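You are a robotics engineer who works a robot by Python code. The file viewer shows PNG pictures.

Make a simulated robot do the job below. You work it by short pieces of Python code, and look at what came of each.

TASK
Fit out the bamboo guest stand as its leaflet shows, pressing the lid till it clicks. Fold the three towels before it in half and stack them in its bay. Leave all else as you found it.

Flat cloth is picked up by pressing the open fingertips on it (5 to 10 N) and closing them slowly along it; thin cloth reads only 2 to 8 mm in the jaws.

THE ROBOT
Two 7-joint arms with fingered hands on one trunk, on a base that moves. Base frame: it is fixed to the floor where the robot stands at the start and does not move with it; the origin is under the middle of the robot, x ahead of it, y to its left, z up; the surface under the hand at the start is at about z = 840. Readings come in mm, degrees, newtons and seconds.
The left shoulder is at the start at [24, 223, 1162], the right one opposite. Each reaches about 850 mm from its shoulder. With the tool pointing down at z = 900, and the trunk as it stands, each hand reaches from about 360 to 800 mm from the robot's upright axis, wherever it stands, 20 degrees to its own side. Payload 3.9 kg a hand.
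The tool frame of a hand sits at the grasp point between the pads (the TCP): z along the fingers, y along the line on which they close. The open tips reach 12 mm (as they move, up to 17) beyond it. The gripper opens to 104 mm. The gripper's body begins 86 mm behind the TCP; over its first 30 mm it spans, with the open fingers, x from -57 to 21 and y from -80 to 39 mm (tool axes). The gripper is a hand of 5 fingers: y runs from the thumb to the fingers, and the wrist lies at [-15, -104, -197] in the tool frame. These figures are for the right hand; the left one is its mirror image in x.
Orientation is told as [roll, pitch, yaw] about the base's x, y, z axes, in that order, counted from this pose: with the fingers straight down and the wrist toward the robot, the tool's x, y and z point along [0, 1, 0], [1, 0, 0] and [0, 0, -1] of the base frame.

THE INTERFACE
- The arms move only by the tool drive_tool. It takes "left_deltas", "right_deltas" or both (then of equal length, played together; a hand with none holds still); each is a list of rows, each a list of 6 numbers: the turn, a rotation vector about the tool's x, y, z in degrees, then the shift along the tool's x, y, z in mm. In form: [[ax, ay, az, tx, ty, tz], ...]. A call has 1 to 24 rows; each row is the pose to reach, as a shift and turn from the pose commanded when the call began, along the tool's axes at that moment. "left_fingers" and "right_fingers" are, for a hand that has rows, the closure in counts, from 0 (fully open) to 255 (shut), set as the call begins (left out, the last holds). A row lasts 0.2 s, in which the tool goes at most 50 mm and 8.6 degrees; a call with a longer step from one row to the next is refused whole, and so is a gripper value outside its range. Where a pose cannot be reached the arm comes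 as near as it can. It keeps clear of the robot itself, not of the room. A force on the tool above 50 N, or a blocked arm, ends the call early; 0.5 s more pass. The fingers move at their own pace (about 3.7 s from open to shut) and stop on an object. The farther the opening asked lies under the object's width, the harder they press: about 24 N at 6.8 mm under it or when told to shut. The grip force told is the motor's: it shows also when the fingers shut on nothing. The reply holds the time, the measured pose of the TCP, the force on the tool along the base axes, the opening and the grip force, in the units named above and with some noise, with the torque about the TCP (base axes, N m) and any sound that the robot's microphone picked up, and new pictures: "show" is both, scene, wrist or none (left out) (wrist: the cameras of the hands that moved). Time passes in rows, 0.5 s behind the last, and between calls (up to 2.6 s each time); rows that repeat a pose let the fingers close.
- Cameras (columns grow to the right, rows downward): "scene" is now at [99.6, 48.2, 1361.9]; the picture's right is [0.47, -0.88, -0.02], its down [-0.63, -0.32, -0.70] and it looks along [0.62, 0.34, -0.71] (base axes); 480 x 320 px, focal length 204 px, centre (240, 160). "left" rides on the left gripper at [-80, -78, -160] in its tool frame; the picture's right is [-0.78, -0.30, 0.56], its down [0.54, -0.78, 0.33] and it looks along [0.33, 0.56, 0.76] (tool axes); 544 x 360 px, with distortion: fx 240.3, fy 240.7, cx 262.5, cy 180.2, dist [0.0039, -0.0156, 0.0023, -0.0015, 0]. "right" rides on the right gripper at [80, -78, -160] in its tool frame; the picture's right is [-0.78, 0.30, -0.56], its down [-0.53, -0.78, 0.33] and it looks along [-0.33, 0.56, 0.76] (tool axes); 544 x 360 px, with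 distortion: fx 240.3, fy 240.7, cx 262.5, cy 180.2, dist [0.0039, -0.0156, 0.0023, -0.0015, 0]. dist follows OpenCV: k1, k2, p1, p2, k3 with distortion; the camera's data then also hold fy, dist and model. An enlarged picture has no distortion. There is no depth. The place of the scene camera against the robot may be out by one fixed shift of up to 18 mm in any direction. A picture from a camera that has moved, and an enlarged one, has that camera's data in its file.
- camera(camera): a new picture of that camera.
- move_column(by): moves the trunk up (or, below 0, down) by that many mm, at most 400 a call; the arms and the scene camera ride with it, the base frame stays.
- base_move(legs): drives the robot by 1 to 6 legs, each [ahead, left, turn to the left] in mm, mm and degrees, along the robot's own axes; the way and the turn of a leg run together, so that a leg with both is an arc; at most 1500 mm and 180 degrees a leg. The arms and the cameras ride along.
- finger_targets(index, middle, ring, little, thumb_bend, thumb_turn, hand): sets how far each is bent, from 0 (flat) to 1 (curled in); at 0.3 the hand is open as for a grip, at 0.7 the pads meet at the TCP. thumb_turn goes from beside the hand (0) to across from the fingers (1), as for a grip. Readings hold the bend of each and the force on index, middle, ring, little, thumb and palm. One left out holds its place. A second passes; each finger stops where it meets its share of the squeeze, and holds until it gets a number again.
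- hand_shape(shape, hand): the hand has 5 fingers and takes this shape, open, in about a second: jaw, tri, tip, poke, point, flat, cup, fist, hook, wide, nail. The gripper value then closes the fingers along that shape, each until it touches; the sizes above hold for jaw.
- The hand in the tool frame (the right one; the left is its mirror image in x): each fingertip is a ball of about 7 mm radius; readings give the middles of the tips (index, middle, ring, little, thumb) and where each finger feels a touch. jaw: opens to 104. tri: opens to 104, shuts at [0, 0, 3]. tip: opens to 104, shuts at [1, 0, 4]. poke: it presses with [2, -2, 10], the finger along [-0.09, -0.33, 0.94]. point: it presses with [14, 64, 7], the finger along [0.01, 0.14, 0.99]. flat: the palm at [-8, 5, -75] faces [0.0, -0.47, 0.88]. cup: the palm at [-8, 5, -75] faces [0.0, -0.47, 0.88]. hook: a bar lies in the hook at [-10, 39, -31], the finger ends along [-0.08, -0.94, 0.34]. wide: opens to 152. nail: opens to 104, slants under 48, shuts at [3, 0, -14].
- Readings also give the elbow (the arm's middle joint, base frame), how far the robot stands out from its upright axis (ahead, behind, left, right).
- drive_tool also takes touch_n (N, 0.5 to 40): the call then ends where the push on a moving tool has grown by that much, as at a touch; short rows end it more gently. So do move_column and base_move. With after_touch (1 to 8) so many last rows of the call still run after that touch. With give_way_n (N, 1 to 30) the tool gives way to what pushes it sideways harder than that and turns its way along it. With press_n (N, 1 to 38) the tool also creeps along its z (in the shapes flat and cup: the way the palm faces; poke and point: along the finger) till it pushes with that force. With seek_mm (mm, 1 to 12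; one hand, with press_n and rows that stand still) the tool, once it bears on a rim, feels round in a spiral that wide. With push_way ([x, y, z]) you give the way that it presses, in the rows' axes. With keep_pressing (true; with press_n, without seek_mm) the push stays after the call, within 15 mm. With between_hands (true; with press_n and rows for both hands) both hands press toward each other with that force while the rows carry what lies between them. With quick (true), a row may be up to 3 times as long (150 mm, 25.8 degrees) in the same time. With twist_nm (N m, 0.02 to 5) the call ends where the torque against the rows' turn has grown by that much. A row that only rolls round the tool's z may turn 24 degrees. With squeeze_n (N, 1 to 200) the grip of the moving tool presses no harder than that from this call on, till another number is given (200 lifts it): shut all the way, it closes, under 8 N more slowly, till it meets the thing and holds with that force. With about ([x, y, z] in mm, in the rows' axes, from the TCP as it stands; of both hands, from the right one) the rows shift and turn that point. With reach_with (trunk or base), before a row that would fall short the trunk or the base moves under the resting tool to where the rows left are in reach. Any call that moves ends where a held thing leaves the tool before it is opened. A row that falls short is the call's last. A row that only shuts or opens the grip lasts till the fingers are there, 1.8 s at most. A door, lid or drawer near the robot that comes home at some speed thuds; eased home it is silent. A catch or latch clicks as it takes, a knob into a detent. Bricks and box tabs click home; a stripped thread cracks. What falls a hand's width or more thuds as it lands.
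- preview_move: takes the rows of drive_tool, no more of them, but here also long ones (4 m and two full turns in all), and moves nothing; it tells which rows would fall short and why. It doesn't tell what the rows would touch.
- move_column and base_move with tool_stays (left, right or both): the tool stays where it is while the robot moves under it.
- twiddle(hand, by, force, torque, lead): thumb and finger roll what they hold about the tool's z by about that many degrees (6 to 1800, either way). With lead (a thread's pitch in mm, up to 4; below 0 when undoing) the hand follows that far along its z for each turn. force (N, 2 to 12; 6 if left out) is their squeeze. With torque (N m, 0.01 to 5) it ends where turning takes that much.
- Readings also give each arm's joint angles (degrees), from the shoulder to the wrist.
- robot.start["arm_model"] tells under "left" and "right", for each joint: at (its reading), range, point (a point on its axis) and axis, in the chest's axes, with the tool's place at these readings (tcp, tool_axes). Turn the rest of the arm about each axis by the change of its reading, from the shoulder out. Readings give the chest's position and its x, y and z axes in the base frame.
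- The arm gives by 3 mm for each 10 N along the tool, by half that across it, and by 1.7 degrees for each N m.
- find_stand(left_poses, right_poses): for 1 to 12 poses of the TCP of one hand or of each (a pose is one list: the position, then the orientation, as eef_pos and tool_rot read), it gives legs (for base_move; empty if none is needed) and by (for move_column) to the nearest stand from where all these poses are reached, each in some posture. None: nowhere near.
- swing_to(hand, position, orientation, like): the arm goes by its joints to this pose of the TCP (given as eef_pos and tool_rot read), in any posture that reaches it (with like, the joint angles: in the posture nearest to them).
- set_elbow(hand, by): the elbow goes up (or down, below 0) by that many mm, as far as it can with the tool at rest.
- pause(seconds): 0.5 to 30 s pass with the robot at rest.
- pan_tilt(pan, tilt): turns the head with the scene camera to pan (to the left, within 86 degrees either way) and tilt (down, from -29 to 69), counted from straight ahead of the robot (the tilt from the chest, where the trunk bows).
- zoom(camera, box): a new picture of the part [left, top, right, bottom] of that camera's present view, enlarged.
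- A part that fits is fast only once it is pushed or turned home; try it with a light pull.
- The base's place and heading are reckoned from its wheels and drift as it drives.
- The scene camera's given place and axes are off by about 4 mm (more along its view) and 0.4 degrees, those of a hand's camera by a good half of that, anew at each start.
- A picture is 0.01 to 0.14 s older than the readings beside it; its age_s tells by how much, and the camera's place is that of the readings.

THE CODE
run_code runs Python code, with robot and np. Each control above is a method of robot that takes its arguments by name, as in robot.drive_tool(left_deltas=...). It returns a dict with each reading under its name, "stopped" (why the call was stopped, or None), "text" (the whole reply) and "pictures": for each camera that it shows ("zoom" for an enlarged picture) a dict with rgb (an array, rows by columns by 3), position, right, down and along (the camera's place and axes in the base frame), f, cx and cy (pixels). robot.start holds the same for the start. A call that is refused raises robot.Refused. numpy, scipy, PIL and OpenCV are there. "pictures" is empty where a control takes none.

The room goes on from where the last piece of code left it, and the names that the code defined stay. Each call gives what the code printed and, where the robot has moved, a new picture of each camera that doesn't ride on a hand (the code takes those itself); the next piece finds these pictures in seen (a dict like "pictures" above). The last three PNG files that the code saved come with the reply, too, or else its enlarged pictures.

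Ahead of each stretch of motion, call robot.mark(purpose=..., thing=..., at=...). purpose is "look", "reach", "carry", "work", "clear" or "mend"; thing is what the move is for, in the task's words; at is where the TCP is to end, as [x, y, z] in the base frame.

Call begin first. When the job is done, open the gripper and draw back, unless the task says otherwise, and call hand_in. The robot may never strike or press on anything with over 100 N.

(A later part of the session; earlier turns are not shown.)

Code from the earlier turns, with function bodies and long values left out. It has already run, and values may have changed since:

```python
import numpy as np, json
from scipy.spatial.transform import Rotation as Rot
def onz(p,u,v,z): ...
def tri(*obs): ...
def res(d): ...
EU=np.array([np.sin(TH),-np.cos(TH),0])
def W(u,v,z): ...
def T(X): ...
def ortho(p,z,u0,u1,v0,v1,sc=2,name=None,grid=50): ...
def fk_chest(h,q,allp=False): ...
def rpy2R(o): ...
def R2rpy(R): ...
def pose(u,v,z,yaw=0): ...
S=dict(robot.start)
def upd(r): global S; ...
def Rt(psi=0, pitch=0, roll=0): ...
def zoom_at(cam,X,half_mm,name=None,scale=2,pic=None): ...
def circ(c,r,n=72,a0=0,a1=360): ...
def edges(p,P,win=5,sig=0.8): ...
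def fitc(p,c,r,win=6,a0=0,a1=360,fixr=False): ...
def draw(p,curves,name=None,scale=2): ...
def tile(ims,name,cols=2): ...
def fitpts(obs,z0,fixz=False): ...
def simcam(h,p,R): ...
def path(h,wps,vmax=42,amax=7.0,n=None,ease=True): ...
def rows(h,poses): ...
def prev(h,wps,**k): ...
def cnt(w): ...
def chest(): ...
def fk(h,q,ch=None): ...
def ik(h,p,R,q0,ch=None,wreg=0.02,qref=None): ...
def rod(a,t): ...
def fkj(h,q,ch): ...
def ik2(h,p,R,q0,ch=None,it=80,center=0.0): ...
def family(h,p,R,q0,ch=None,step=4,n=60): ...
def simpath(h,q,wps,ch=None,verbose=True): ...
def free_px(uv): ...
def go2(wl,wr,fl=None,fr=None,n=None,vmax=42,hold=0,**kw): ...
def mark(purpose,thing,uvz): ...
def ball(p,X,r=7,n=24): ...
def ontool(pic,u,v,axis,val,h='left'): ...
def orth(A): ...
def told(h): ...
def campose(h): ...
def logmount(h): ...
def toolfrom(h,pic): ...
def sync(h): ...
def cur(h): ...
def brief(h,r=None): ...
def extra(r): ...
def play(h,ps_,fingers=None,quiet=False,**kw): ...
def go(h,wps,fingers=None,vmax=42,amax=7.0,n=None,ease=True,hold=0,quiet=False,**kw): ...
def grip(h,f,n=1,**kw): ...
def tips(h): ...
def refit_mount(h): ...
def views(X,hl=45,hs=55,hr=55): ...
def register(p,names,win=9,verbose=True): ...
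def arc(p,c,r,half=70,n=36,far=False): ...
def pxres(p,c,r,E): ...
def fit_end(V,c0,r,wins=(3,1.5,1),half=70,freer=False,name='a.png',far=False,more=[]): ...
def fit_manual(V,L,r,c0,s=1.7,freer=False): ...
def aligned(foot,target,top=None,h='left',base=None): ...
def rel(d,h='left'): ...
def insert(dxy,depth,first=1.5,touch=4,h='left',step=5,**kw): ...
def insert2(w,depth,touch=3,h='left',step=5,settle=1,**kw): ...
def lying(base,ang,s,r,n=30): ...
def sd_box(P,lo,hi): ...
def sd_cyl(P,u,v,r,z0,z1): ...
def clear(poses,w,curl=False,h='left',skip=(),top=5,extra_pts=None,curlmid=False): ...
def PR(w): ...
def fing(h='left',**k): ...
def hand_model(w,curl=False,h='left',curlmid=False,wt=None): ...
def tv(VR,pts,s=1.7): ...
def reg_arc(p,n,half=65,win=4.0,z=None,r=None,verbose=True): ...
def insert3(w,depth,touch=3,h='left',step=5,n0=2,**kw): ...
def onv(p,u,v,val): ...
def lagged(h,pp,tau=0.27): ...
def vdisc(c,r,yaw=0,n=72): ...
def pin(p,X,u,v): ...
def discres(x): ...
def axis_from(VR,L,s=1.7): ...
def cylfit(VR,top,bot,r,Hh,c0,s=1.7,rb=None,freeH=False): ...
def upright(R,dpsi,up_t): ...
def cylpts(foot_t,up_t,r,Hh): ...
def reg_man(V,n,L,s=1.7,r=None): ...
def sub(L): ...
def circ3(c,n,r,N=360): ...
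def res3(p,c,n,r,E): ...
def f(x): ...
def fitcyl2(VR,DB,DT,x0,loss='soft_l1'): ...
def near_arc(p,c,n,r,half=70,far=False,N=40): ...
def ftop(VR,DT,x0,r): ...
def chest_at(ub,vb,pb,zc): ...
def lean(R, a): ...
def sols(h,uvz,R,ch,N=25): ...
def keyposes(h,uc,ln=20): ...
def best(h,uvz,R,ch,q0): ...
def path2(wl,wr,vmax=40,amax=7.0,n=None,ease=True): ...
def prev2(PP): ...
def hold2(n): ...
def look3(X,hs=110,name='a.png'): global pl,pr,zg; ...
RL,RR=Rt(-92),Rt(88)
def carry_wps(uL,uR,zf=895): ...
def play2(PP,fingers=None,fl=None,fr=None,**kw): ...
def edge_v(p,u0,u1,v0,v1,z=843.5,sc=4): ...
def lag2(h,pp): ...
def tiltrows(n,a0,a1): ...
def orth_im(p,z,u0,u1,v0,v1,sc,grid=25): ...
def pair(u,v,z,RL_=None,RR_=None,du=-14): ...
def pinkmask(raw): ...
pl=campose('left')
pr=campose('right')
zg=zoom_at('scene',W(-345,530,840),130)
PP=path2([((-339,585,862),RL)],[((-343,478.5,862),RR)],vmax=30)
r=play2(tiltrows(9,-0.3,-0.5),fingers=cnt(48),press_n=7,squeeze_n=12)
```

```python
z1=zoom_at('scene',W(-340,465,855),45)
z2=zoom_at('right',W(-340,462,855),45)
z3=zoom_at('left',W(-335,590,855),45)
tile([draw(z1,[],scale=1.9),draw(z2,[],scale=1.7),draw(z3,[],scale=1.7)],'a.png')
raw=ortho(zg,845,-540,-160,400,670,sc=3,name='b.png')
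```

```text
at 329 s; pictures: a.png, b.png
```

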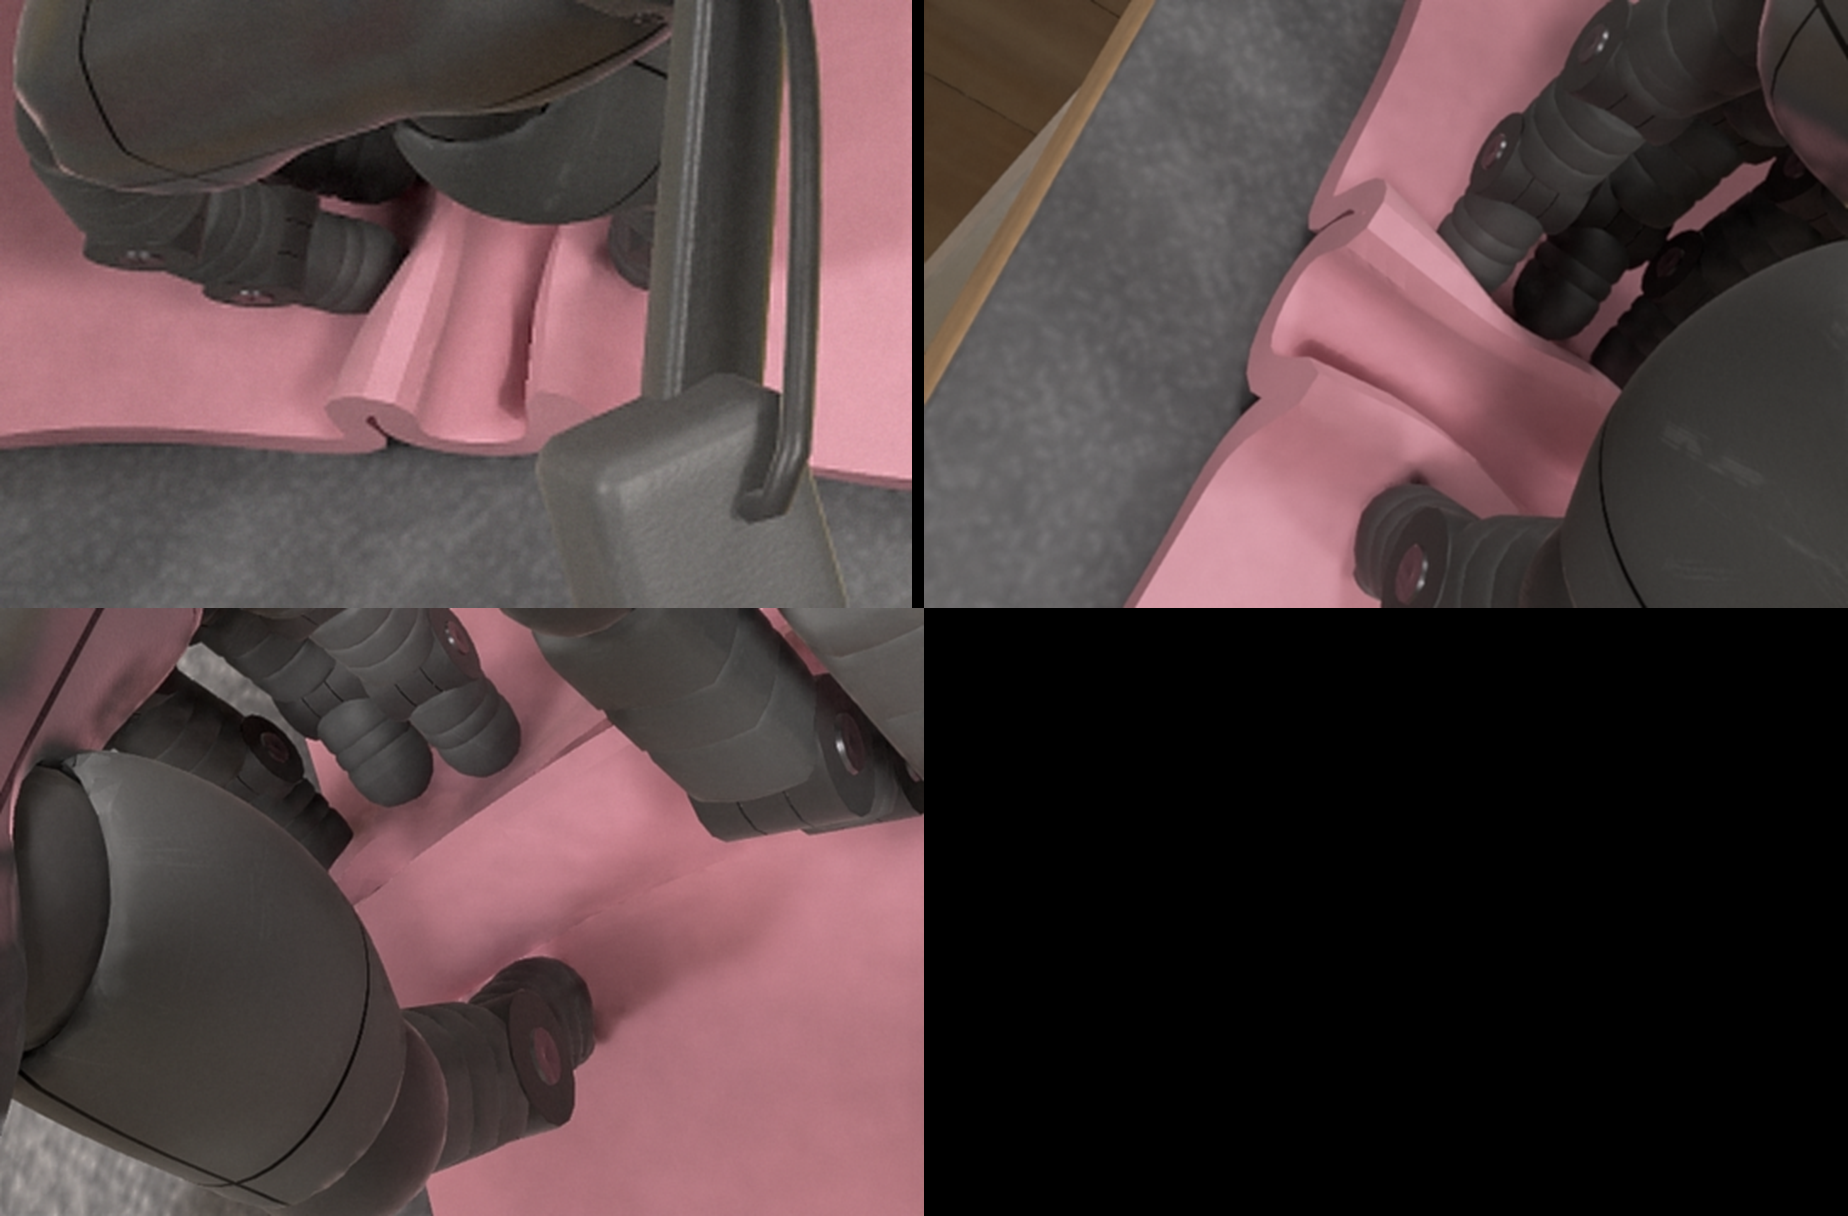

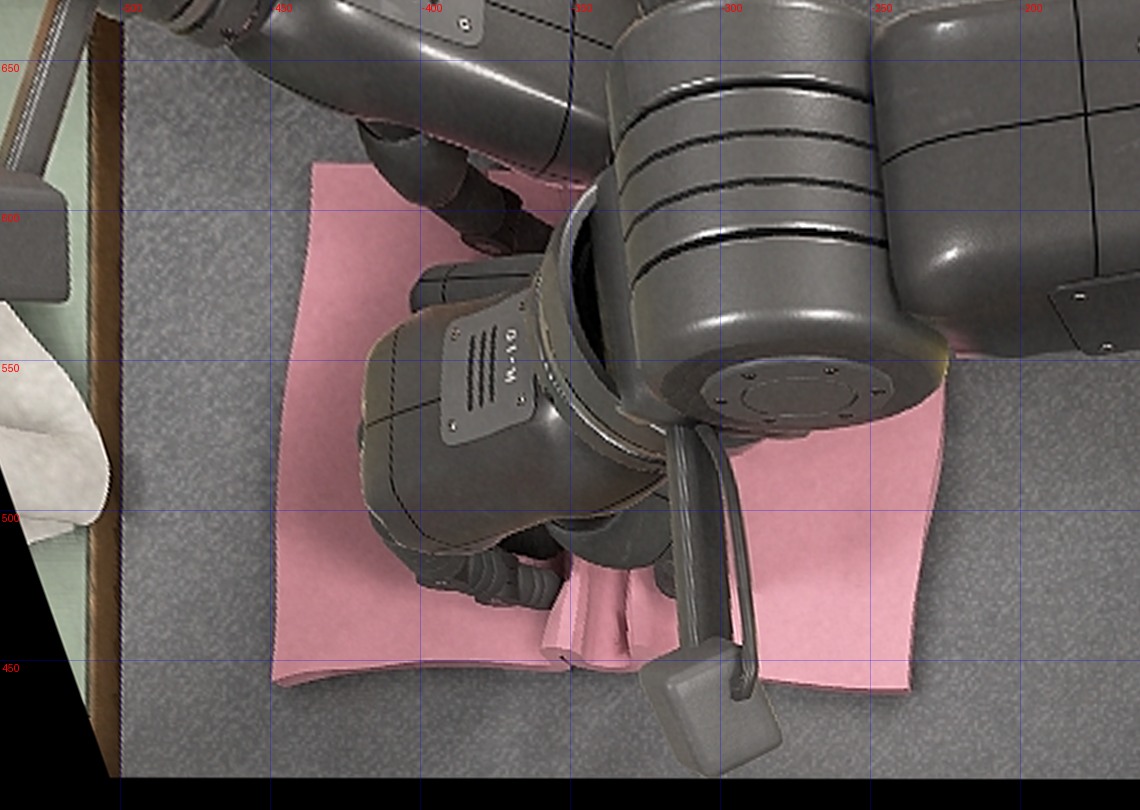

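```python
mark('mend','pink towel',(-336,586,854))
r=play2(hold2(6),fingers=cnt(84),press_n=7,squeeze_n=12)
for h in ('left','right'): print(h,S[h+'_finger forces'],S[h+'_force'],S[h+'_torque'],S[h+'_bend'])
def lookfold():
    global zg
    z1=zoom_at('scene',W(-340,465,855),55)
    z2=zoom_at('right',W(-340,462,855),55)
    z3=zoom_at('left',W(-335,590,855),55)
    zg=zoom_at('scene',W(-343,530,860),130)
    tile([draw(z1,[],scale=1.9),draw(z2,[],scale=1.7),draw(z3,[],scale=1.7),orth_im(zg,845,-520,-160,410,650,2.5,50)],'a.png')
lookfold()
```

```text
left t 331.6 uvz [-336.3  585.1  854.2] rpy [  0.1  -0.5 -92.1] F [ 0.6 -0.3  5.3] M [ 0.09 -0.01  0.02] w 76.3 ff 0.9 [0.0, 0.0, 0.1, 0.0, 0.0, 0.1] stop None
   cam-derived [-336.5  585.2  854.2] cmd [-336.5  585.2  854.2] q [ 29.  46. -42.  95.  86. -72. -66.] el [-585.  337. 1065.] tips [[-5.7, 45.8, 3.7], [11.0, 47.1, 4.1], [26.3, 42.2, -0.7], [43.4, 43.8, -12.9], [0.2, -45.0, 2.9]]
right t 331.6 uvz [-342.   477.8  854.1] rpy [-0.2 -0.7 88. ] F [-1.4 -0.5  5. ] M [-0.05 -0.14  0.  ] w 76.1 ff 0.9 [0.0, 0.0, 0.0, 0.0, 0.0, 0.0] stop None
   cam-derived [-341.9  478.   854.3] cmd [-341.9  478.   854.3] q [ 61.  -0. -99.  89.  55. -44.   9.] el [  66.  492. 1104.] tips [[6.3, 46.0, 3.5], [-10.6, 47.0, 4.5], [-26.3, 42.2, -0.7], [-41.9, 42.7, -13.4], [-0.6, -43.2, 3.1]]
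  > left_mean force: [-0.08, -0.42, 7.45]
  > right_mean force: [-0.19, 0.07, 6.44]
left [0.0, 0.0, 0.1, 0.0, 0.0, 0.1] [0.0, -0.7, 5.3] [0.09, -0.01, 0.02] [0.4, 0.39, 0.43, 0.44, 0.42, 0.99]
right [0.0, 0.0, 0.0, 0.0, 0.0, 0.0] [-1.1, 1.0, 5.0] [-0.05, -0.14, 0.0] [0.4, 0.4, 0.44, 0.45, 0.41, 0.99]
at 332 s; pictures: scene, a.png
```

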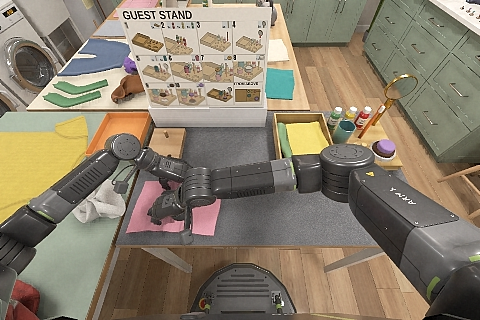

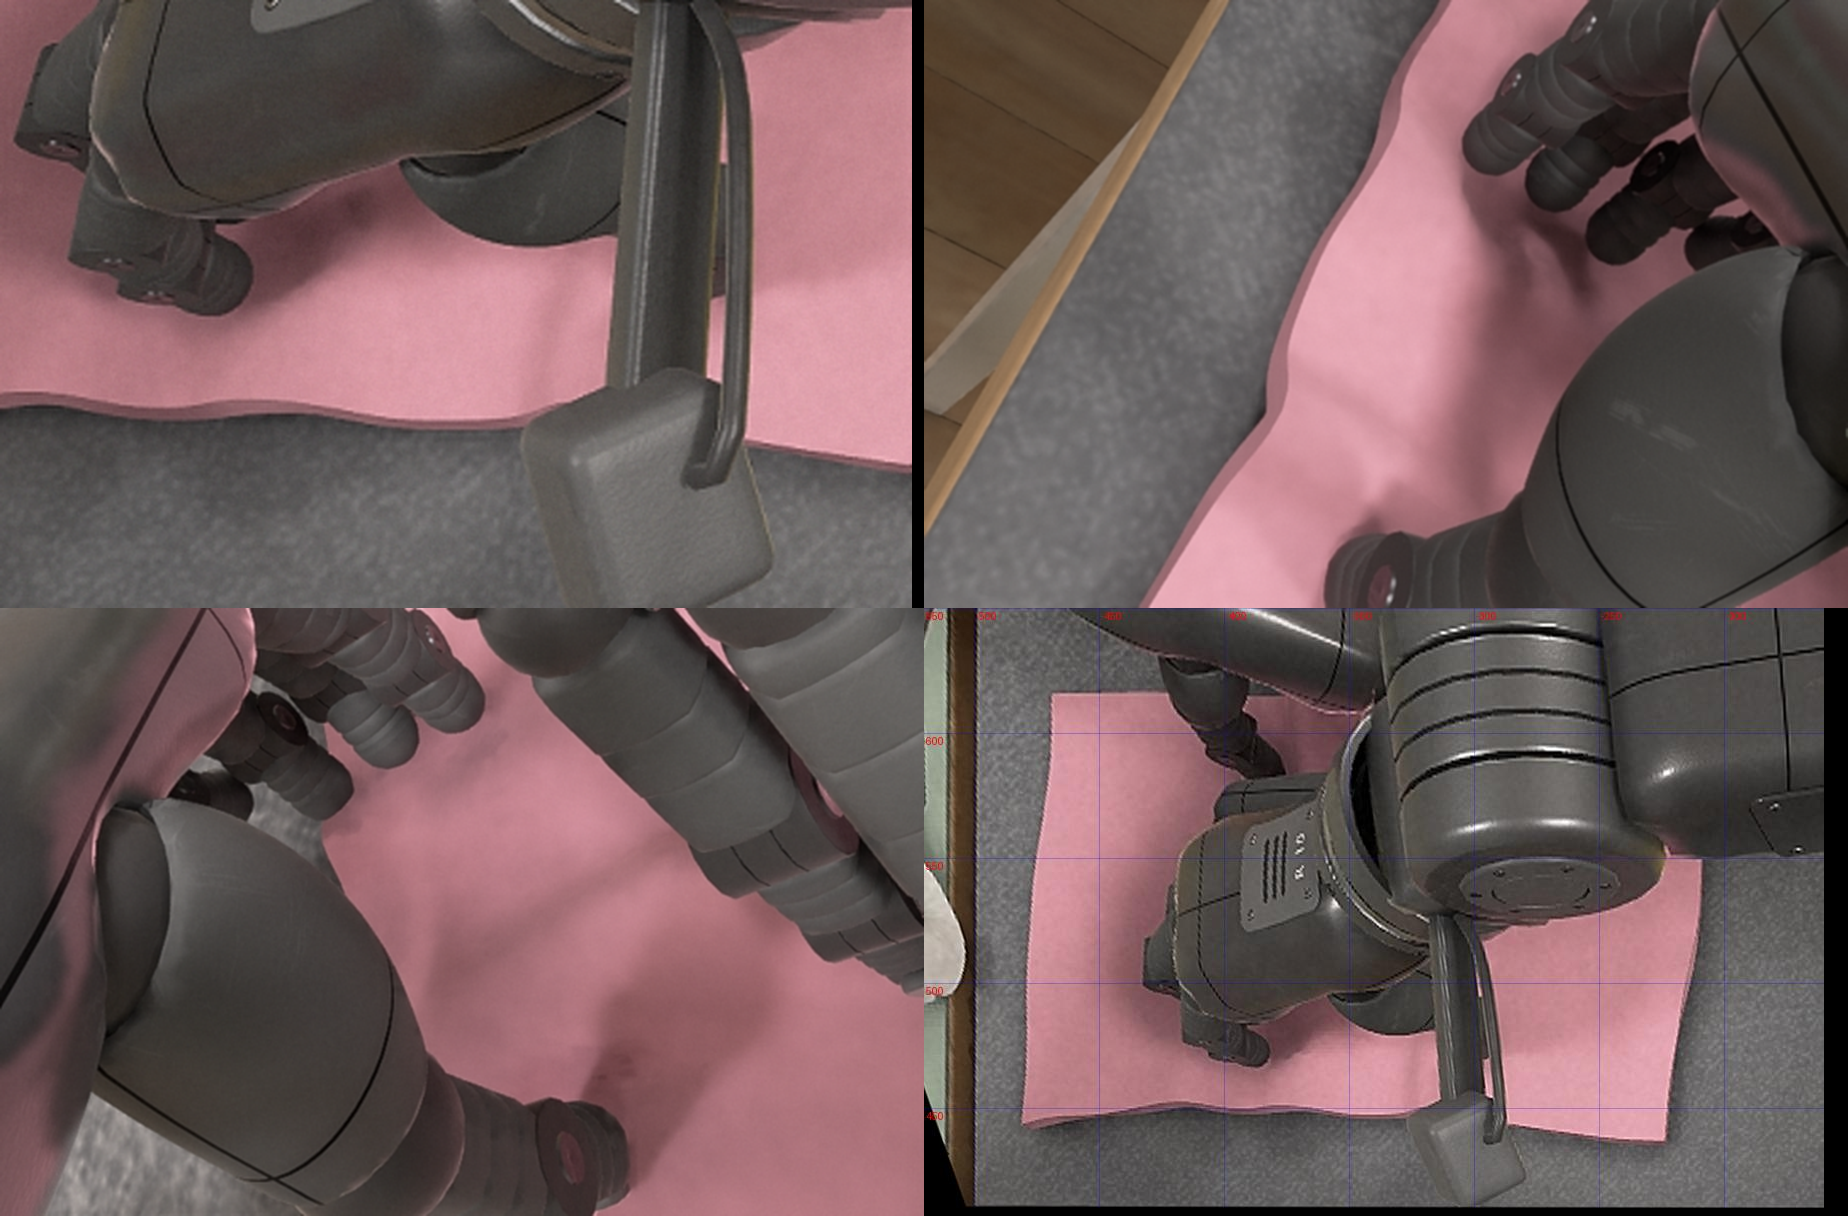

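```python
mark('work','pink towel',(-358,585,854))
def slide(n,du,a=0.0,tail=1):
    out={}
    for h in ('left','right'):
        p,R=cur(h); L=[(p+EU*du*(k+1)/n,R@Rot.from_euler('x',a,degrees=True).as_matrix()) for k in range(n)]
        out[h]=L+[L[-1]]*tail
    return out
r=play2(slide(6,-21,0.0,1),fingers=cnt(48),press_n=7,squeeze_n=12)
for h in ('left','right'): print(h,S[h+'_finger forces'],S[h+'_force'],S[h+'_torque'],S[h+'_bend'])
lookfold()
```

```text
left t 333.6 uvz [-353.7  584.7  853.7] rpy [  0.2  -1.1 -92.2] F [6.3 0.4 7.9] M [-0.07 -0.01 -0.01] w 36.3 ff 0.4 [0.0, 0.0, 0.0, 0.0, 0.1, 0.1] stop None
   cam-derived [-353.8  584.7  853.7] cmd [-353.8  584.7  853.7] q [ 28.  48. -40.  93.  88. -73. -69.] el [-592.  330. 1069.] tips [[-6.4, 26.2, 3.7], [11.6, 27.8, 4.4], [27.2, 20.2, 0.2], [43.4, 21.8, -12.0], [0.2, -18.9, 1.5]]
right t 333.6 uvz [-362.2  478.6  853.6] rpy [-0.3 -0.8 87.9] F [-0.3 -0.4  7.5] M [ 0.01 -0.07 -0.02] w 36.3 ff 1.6 [0.0, 0.0, 0.0, 0.0, 0.0, 0.0] stop None
   cam-derived [-362.2  478.7  853.9] cmd [-362.2  478.7  853.9] q [ 60.  -4. -99.  85.  56. -44.   8.] el [  45.  489. 1103.] tips [[5.5, 22.2, 2.6], [-11.3, 25.6, 2.4], [-27.0, 20.3, 1.1], [-43.1, 22.6, -12.1], [0.2, -22.2, 1.9]]
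left [0.0, 0.0, 0.0, 0.0, 0.1, 0.1] [3.4, -5.3, 7.9] [-0.07, -0.01, -0.01] [0.54, 0.55, 0.6, 0.6, 0.58, 1.0]
right [0.0, 0.0, 0.0, 0.0, 0.0, 0.0] [-0.5, 0.1, 7.5] [0.01, -0.07, -0.02] [0.58, 0.56, 0.6, 0.6, 0.57, 1.0]
at 334 s; pictures: scene, a.png
```

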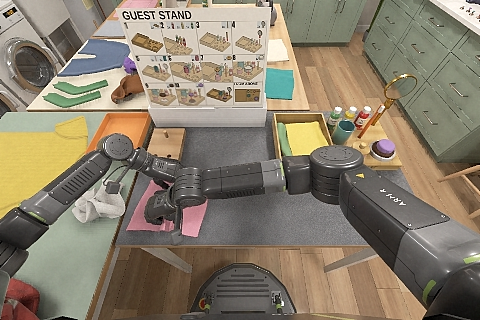

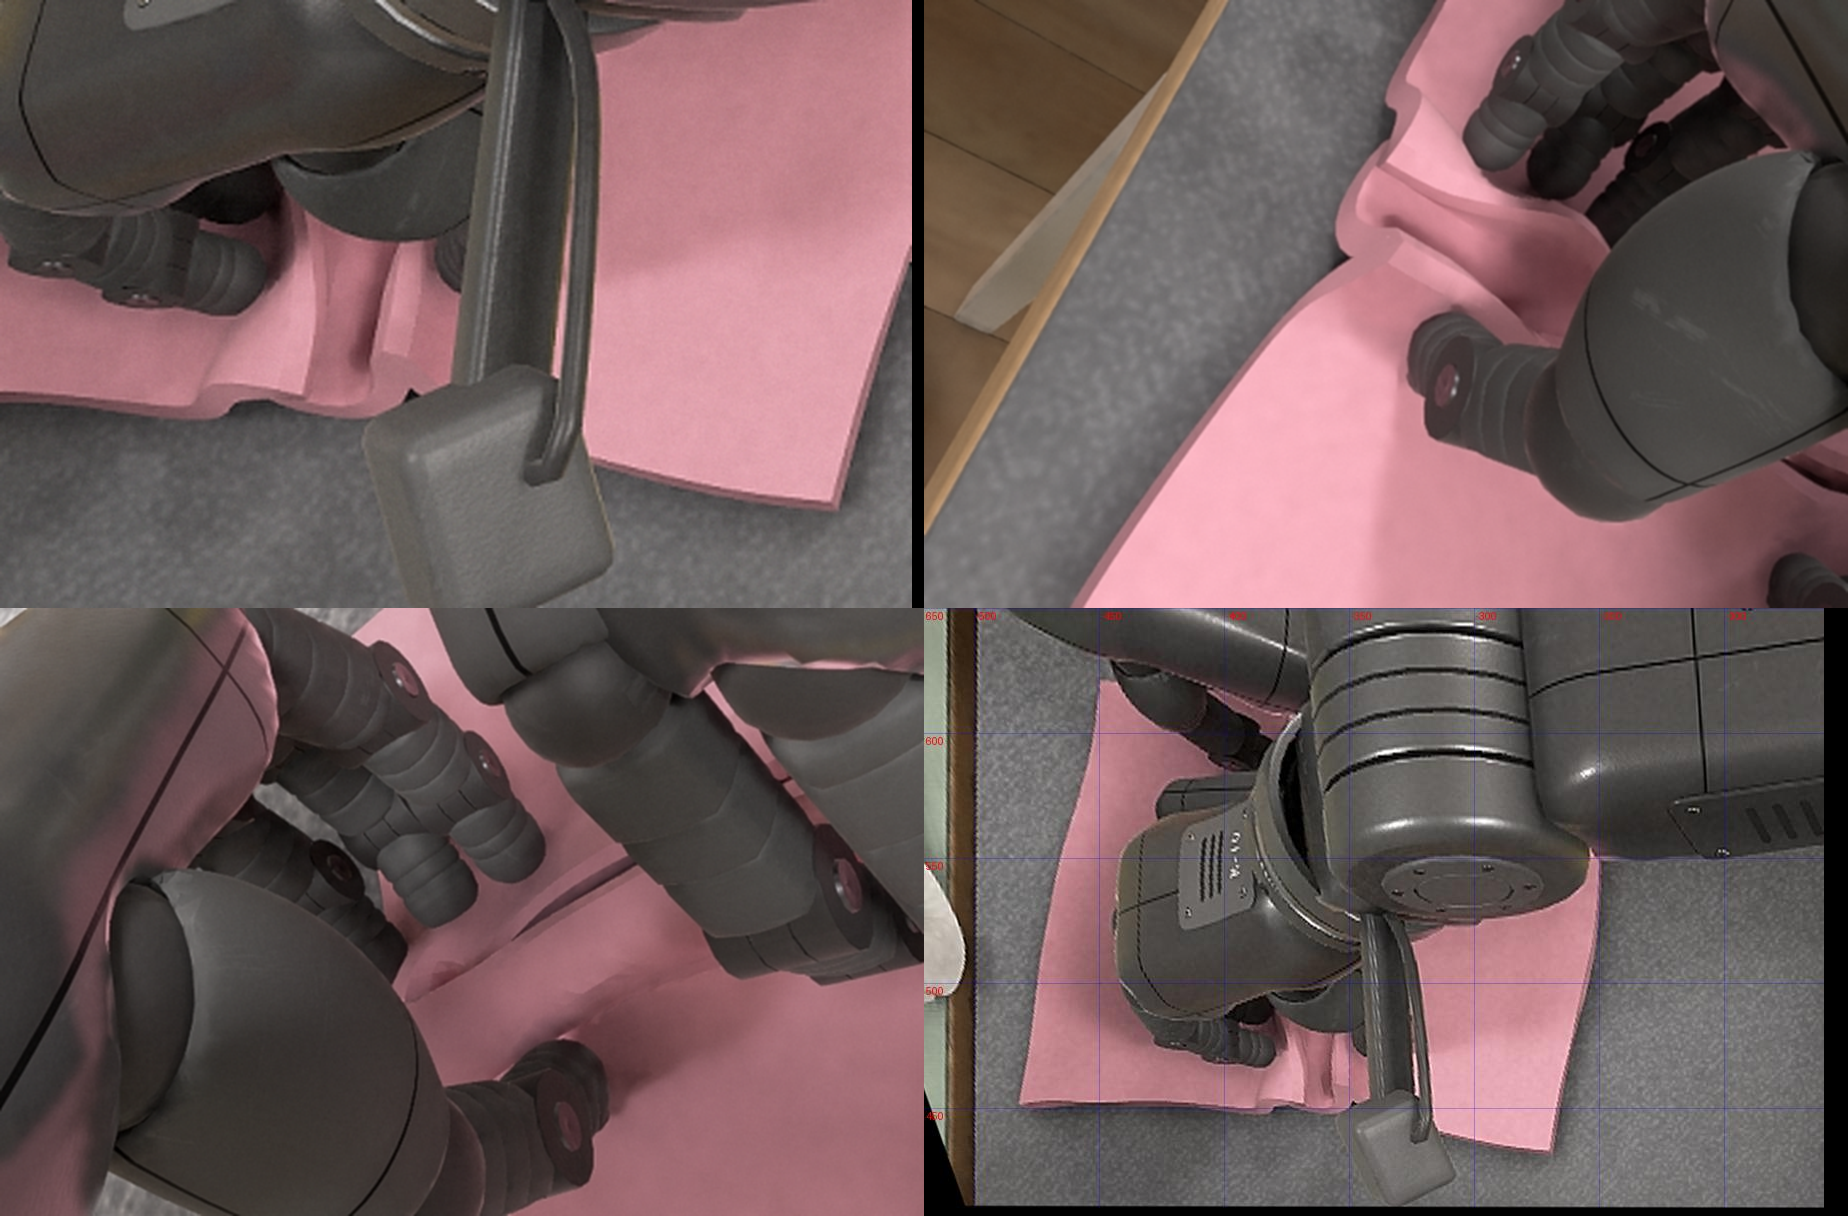

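```python
r=play2(tiltrows(5,0.4,0.4),fingers=cnt(26),press_n=5,squeeze_n=12)
r=play2(hold2(3),fingers=255,press_n=3,squeeze_n=8)
for h in ('left','right'): print(h,S[h+'_finger forces'],S[h+'_force'],S[h+'_torque'],S[h+'_bend'],S[h+'_grip_width'],S[h+'_finger_force'])
lookfold()
```

```text
left t 335.1 uvz [-354.9  584.6  853.9] rpy [  0.2  -0.5 -92.2] F [ 3.3 -0.4  5.9] M [ 0.   -0.03 -0.02] w 21.6 ff 1.7 [0.1, 0.0, 0.0, 0.0, 0.1, 0.0] stop None
   cam-derived [-355.   584.6  853.9] cmd [-355.   584.6  853.9] q [ 28.  48. -41.  94.  88. -73. -69.] el [-593.  331. 1070.] tips [[-5.8, 15.4, 2.5], [11.3, 18.6, 4.1], [27.3, 13.8, 0.8], [43.2, 13.6, -12.0], [-1.3, -12.2, 1.9]]
right t 335.1 uvz [-364.1  478.6  853.9] rpy [-0.4 -0.8 88. ] F [-3.   0.6  5.6] M [ 0.14 -0.08 -0.04] w 21.6 ff 0.5 [0.1, 0.0, 0.0, 0.1, 0.0, 0.0] stop None
   cam-derived [-364.2  478.7  854.1] cmd [-364.2  478.7  854.1] q [ 61.  -4. -99.  85.  56. -44.   8.] el [  44.  489. 1103.] tips [[5.8, 17.6, 2.7], [-11.5, 18.2, 4.1], [-27.3, 13.1, 0.9], [-42.9, 15.0, -12.0], [0.3, -13.2, 2.1]]
  > left_mean force: [1.37, -3.42, 5.33]
  > right_mean force: [-0.56, 2.3, 4.71]
left t 336.5 uvz [-355.7  584.6  854.5] rpy [  0.2  -0.4 -92.3] F [ 2.4 -1.1  3.6] M [ 0.02 -0.02 -0.02] w 16.5 ff 8.3 [0.1, 0.1, 0.1, 0.0, 0.0, 0.0] stop None
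   cam-derived [-355.6  584.8  854.4] cmd [-355.6  584.8  854.4] q [ 29.  48. -41.  94.  88. -73. -69.] el [-592.  332. 1070.] tips [[-6.5, 13.5, 2.8], [10.7, 15.3, 4.4], [27.1, 11.5, 1.7], [42.9, 12.9, -11.6], [-0.8, -9.0, 0.6]]
right t 336.5 uvz [-363.3  478.8  854.1] rpy [-0.3 -0.6 88. ] F [-2.2  0.2  3.6] M [ 0.1  -0.03 -0.02] w 18.3 ff 8.1 [0.0, 0.0, 0.1, 0.0, 0.0, 0.0] stop None
   cam-derived [-363.4  478.8  854.2] cmd [-363.4  478.8  854.2] q [ 61.  -4. -99.  85.  56. -44.   8.] el [  44.  489. 1103.] tips [[6.0, 16.2, 4.2], [-11.0, 17.0, 2.8], [-27.3, 13.1, 0.9], [-42.6, 13.8, -12.3], [0.0, -9.9, 1.4]]
  > left_mean force: [0.54, -2.93, 4.23]
  > right_mean force: [-0.83, 2.26, 3.83]
left [0.1, 0.1, 0.1, 0.0, 0.0, 0.0] [0.2, -2.6, 3.6] [0.02, -0.02, -0.02] [0.66, 0.63, 0.67, 0.67, 0.65, 1.0] 16.5 8.3
right [0.0, 0.0, 0.1, 0.0, 0.0, 0.0] [-0.9, 2.0, 3.6] [0.1, -0.03, -0.02] [0.64, 0.63, 0.65, 0.66, 0.65, 1.0] 18.3 8.1
at 336 s; pictures: scene, a.png
```

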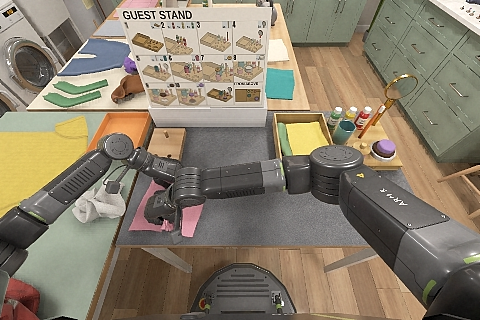

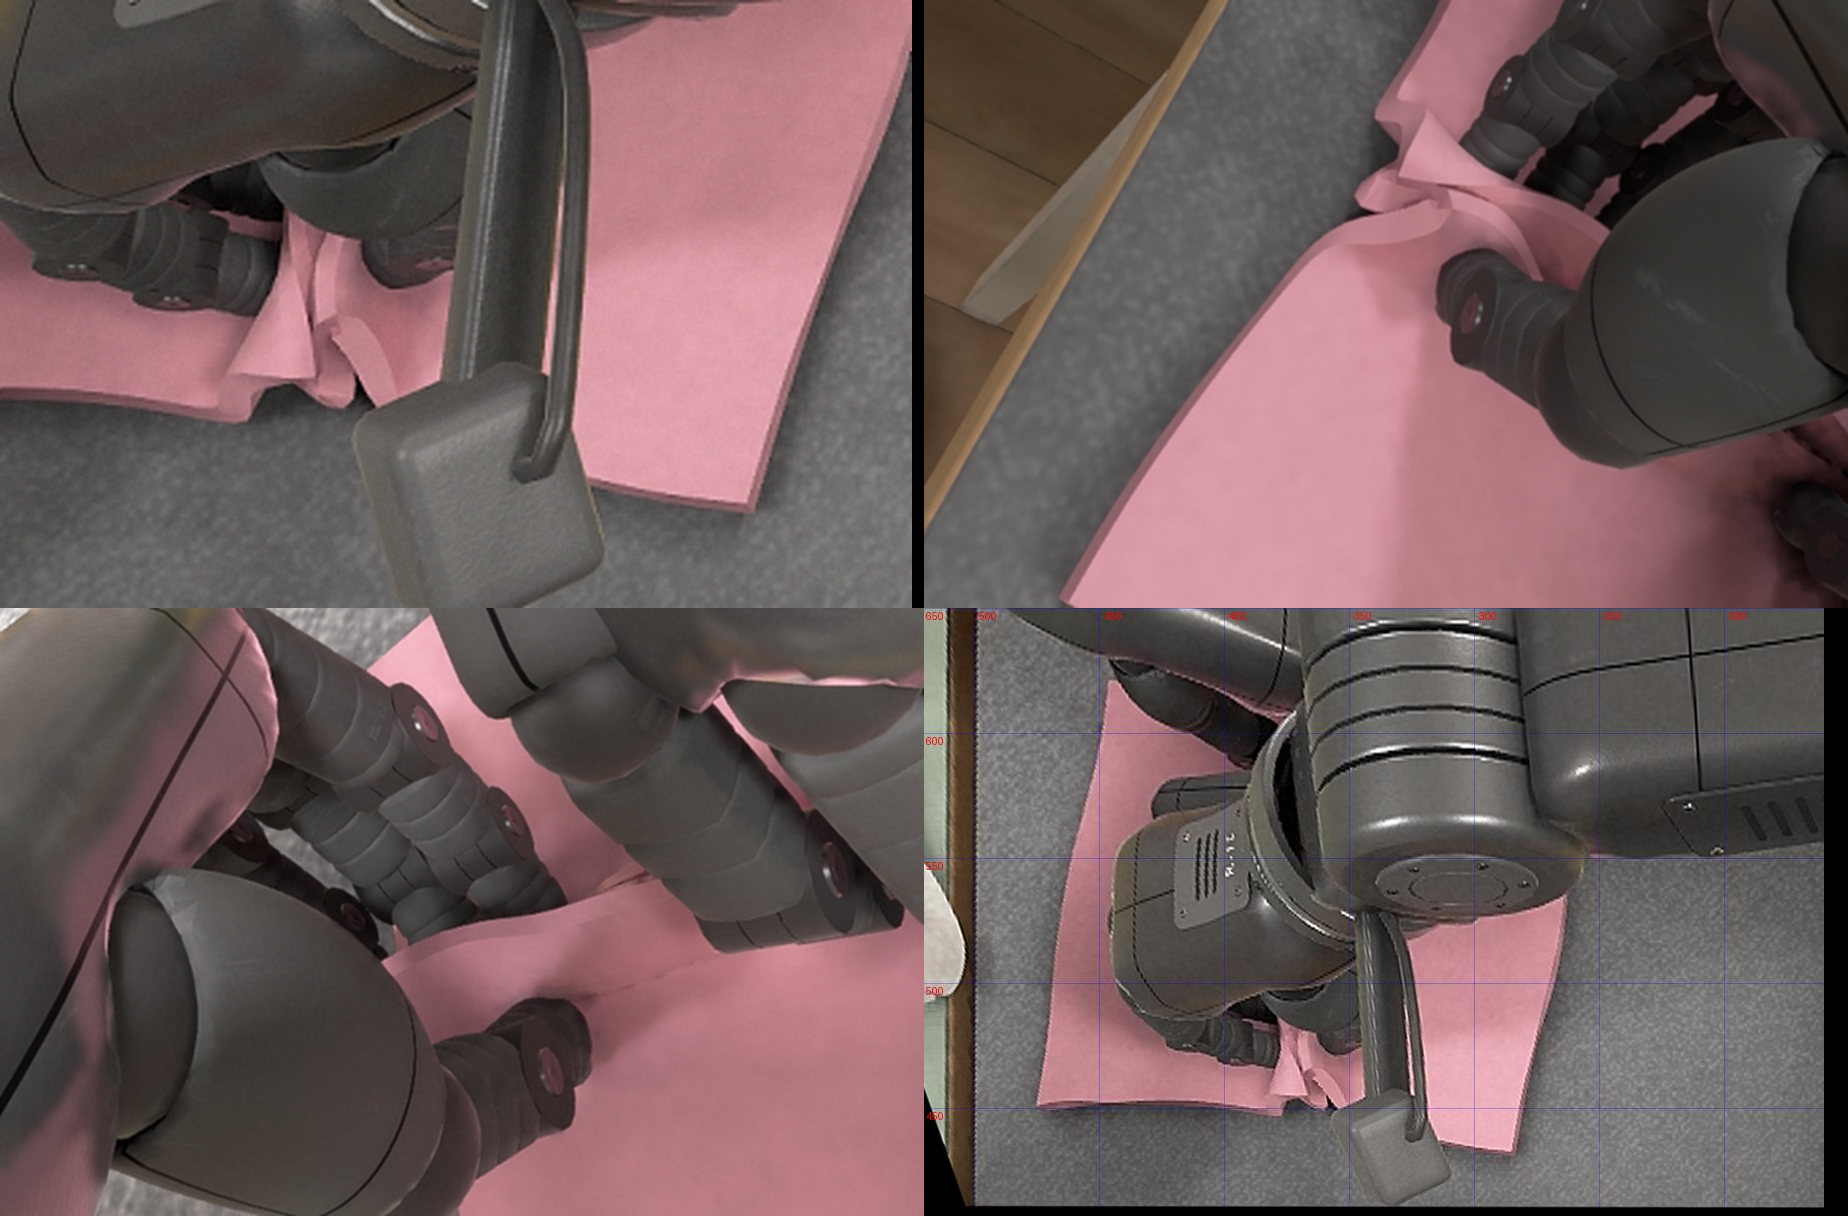

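```python
mark('work','pink towel',(-356,585,1025))
PP=path2([((-355.6,585,875),None),((-356,585,925),RL),((-356,585,1025),RL)],[((-362.5,478.7,875),None),((-358,478.5,925),RR),((-354,478.5,1025),RR)],vmax=17)
print(len(PP['left']))
r=play2(PP)
for h in ('left','right'): print(h,S[h+'_force'],S[h+'_grip_width'],S[h+'_finger_force'])
look3((-356,520,970),130)
```

```text
12
left t 339.4 uvz [-357.4  585.6 1023.8] rpy [ -0.4   0.4 -91.7] F [ 0.5 -1.1  0.3] M [0.05 0.03 0.  ] w 13.9 ff 7.9 [0.0, 0.0, 0.1, 0.0, 0.0, 0.0] stop None
   cam-derived [-357.3  585.6 1023.8] cmd [-356.  585. 1025.] q [ 43.  52. -35. 106.  97. -88. -50.] el [-612.  362. 1125.] tips [[-5.6, 13.2, 3.6], [11.1, 13.4, 3.6], [27.1, 7.7, -0.2], [43.4, 12.1, -12.3], [-0.8, -9.0, 0.6]]
right t 339.4 uvz [-353.7  479.7 1022.8] rpy [ 0.3  0.3 88. ] F [-0.6  0.8 -0.7] M [ 0.03 -0.05  0.  ] w 13.6 ff 7.8 [0.1, 0.0, 0.0, 0.1, 0.0, 0.0] stop None
   cam-derived [-353.6  479.9 1023. ] cmd [-354.   478.5 1025. ] q [ 76.  -2. -86.  99.  69. -61.  14.] el [  52.  526. 1191.] tips [[5.8, 14.1, 3.9], [-11.1, 12.8, 2.7], [-26.5, 11.0, 0.8], [-42.2, 11.6, -11.5], [0.3, -9.6, 2.5]]
left [-0.7, -1.0, 0.3] 13.9 7.9
right [0.4, 0.9, -0.7] 13.6 7.8
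at 340 s; pictures: scene, a.png
```

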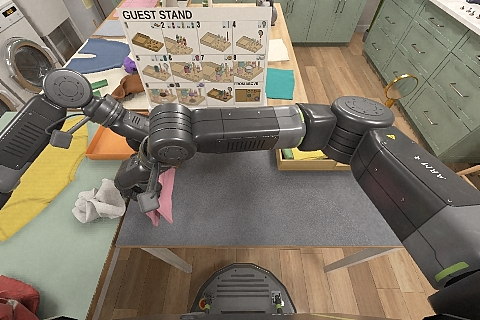

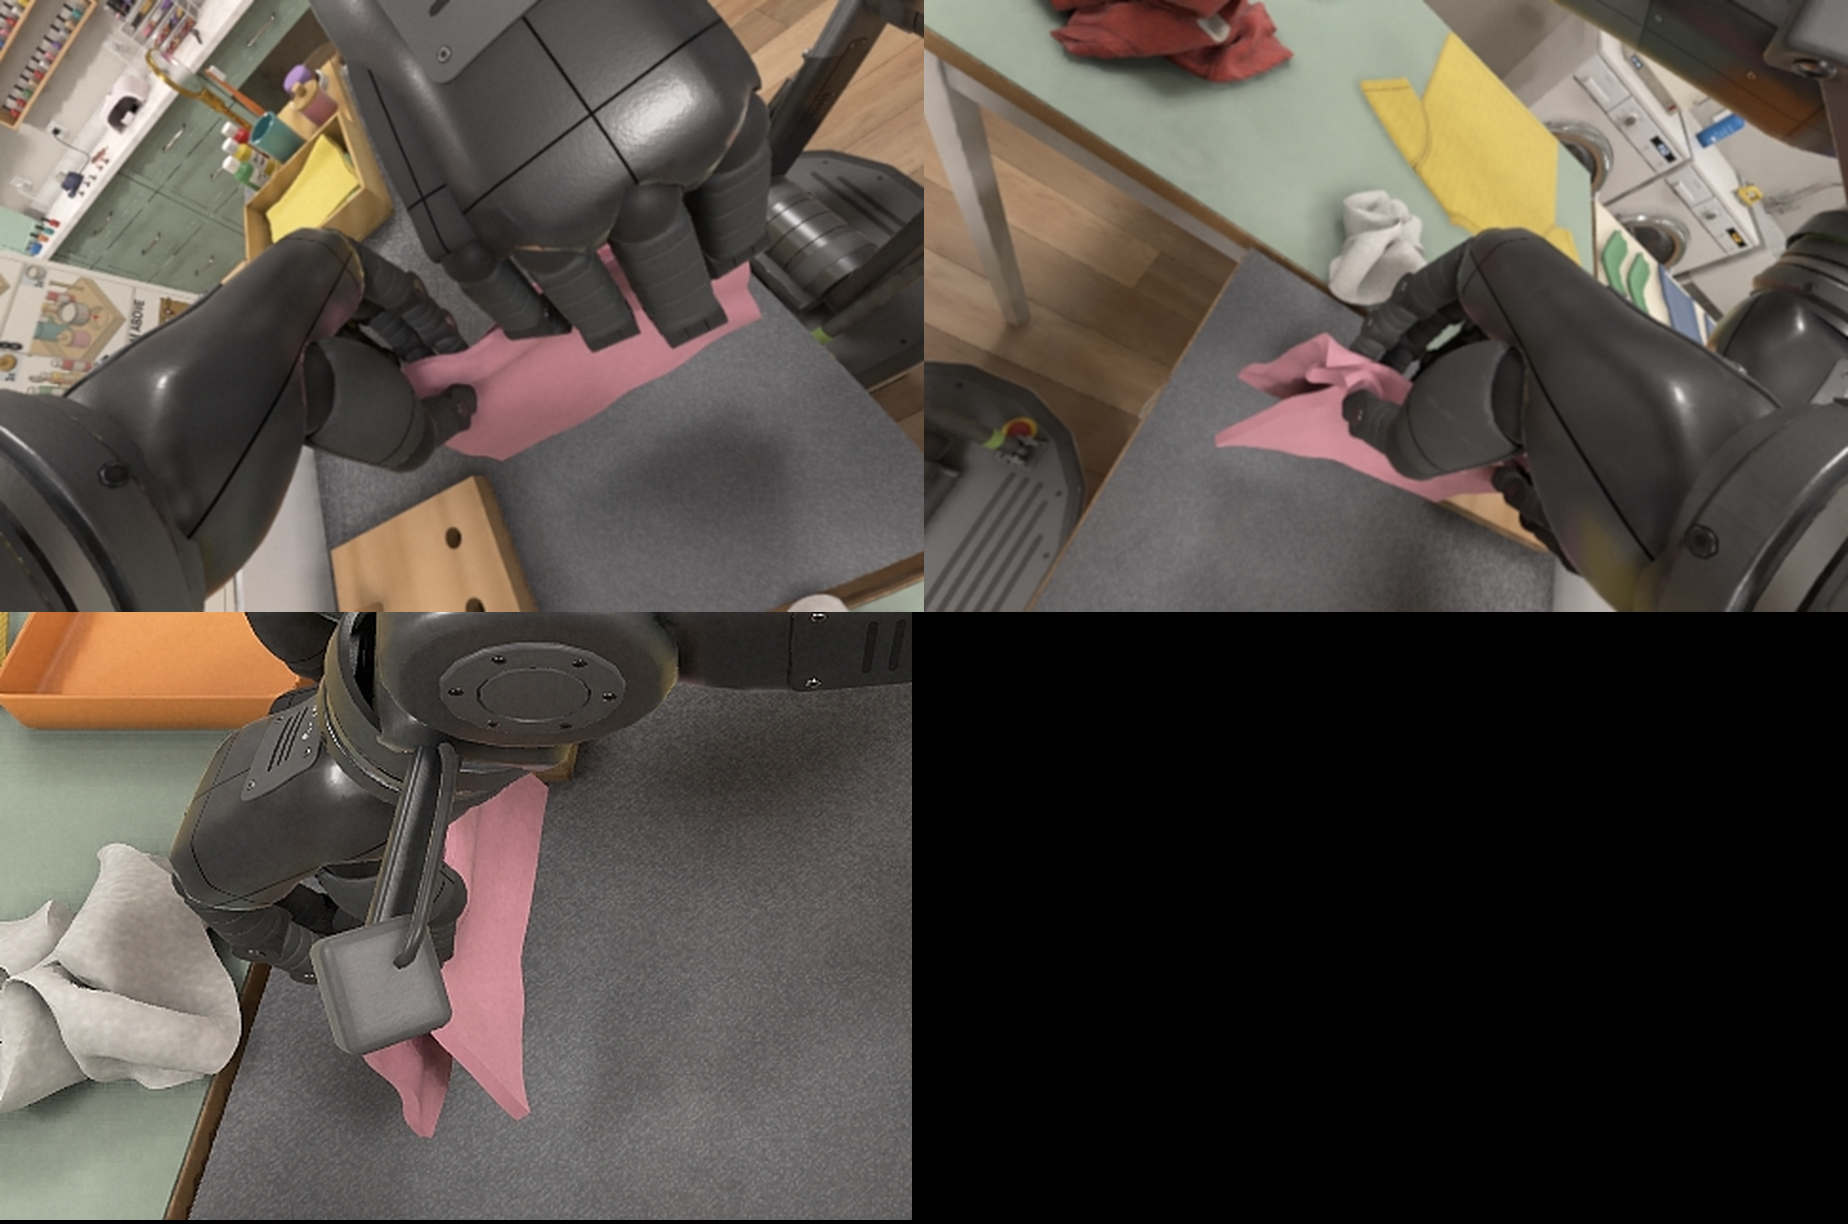

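```python
X,e=tri((zg,528/1.9,501/1.9),(pr,292/1.7,441/1.7)); print('near right',T(X),e)
X,e=tri((zg,428/1.9,524/1.9),(pr,314/1.7,376/1.7)); print('near left',T(X),e)
X,e=tri((zg,428/1.9,524/1.9),(pr,314/1.7,376/1.7),(pl,760/1.7,318/1.7)); print('near left',T(X),e)
for z in (915,925,935): print(z,'far right',T(onz(zg,547/1.9,173/1.9,z)),'far left',T(onz(pl,502/1.7,459/1.7,z)))
mark('carry','pink towel',(-91,585,1025))
r=upd(robot.base_move(legs=[[0,-266,0]])); print(r['stopped'],S['robot x, y, heading'],T(np.r_[S['robot x, y, heading'][:2],0]))
sync('left'); sync('right')
for h in ('left','right'): print(h,T(cur(h)[0]),S[h+'_grip_width'])
look3((-90,520,970),130)
```

```text
near right [-318.8  445.7  939.8] [0.9, 0.9]
near left [-364.7  443.6  918.1] [2.8, 2.8]
near left [-369.   446.5  906.3] [2.9, 3.0, 0.2]
915 far right [-349.3  620.9  915. ] far left [-371.5  623.9  915. ]
925 far right [-345.6  614.6  925. ] far left [-373.9  619.6  925. ]
935 far right [-341.9  608.2  935. ] far left [-376.4  615.3  935. ]
None [234.7, -13.5, 28.9] [125.6 198.7   0. ]
left [ -96.5  585.5 1023.3] 13.9
right [ -92.3  479.9 1022.6] 13.6
at 343 s; pictures: scene, a.png
```

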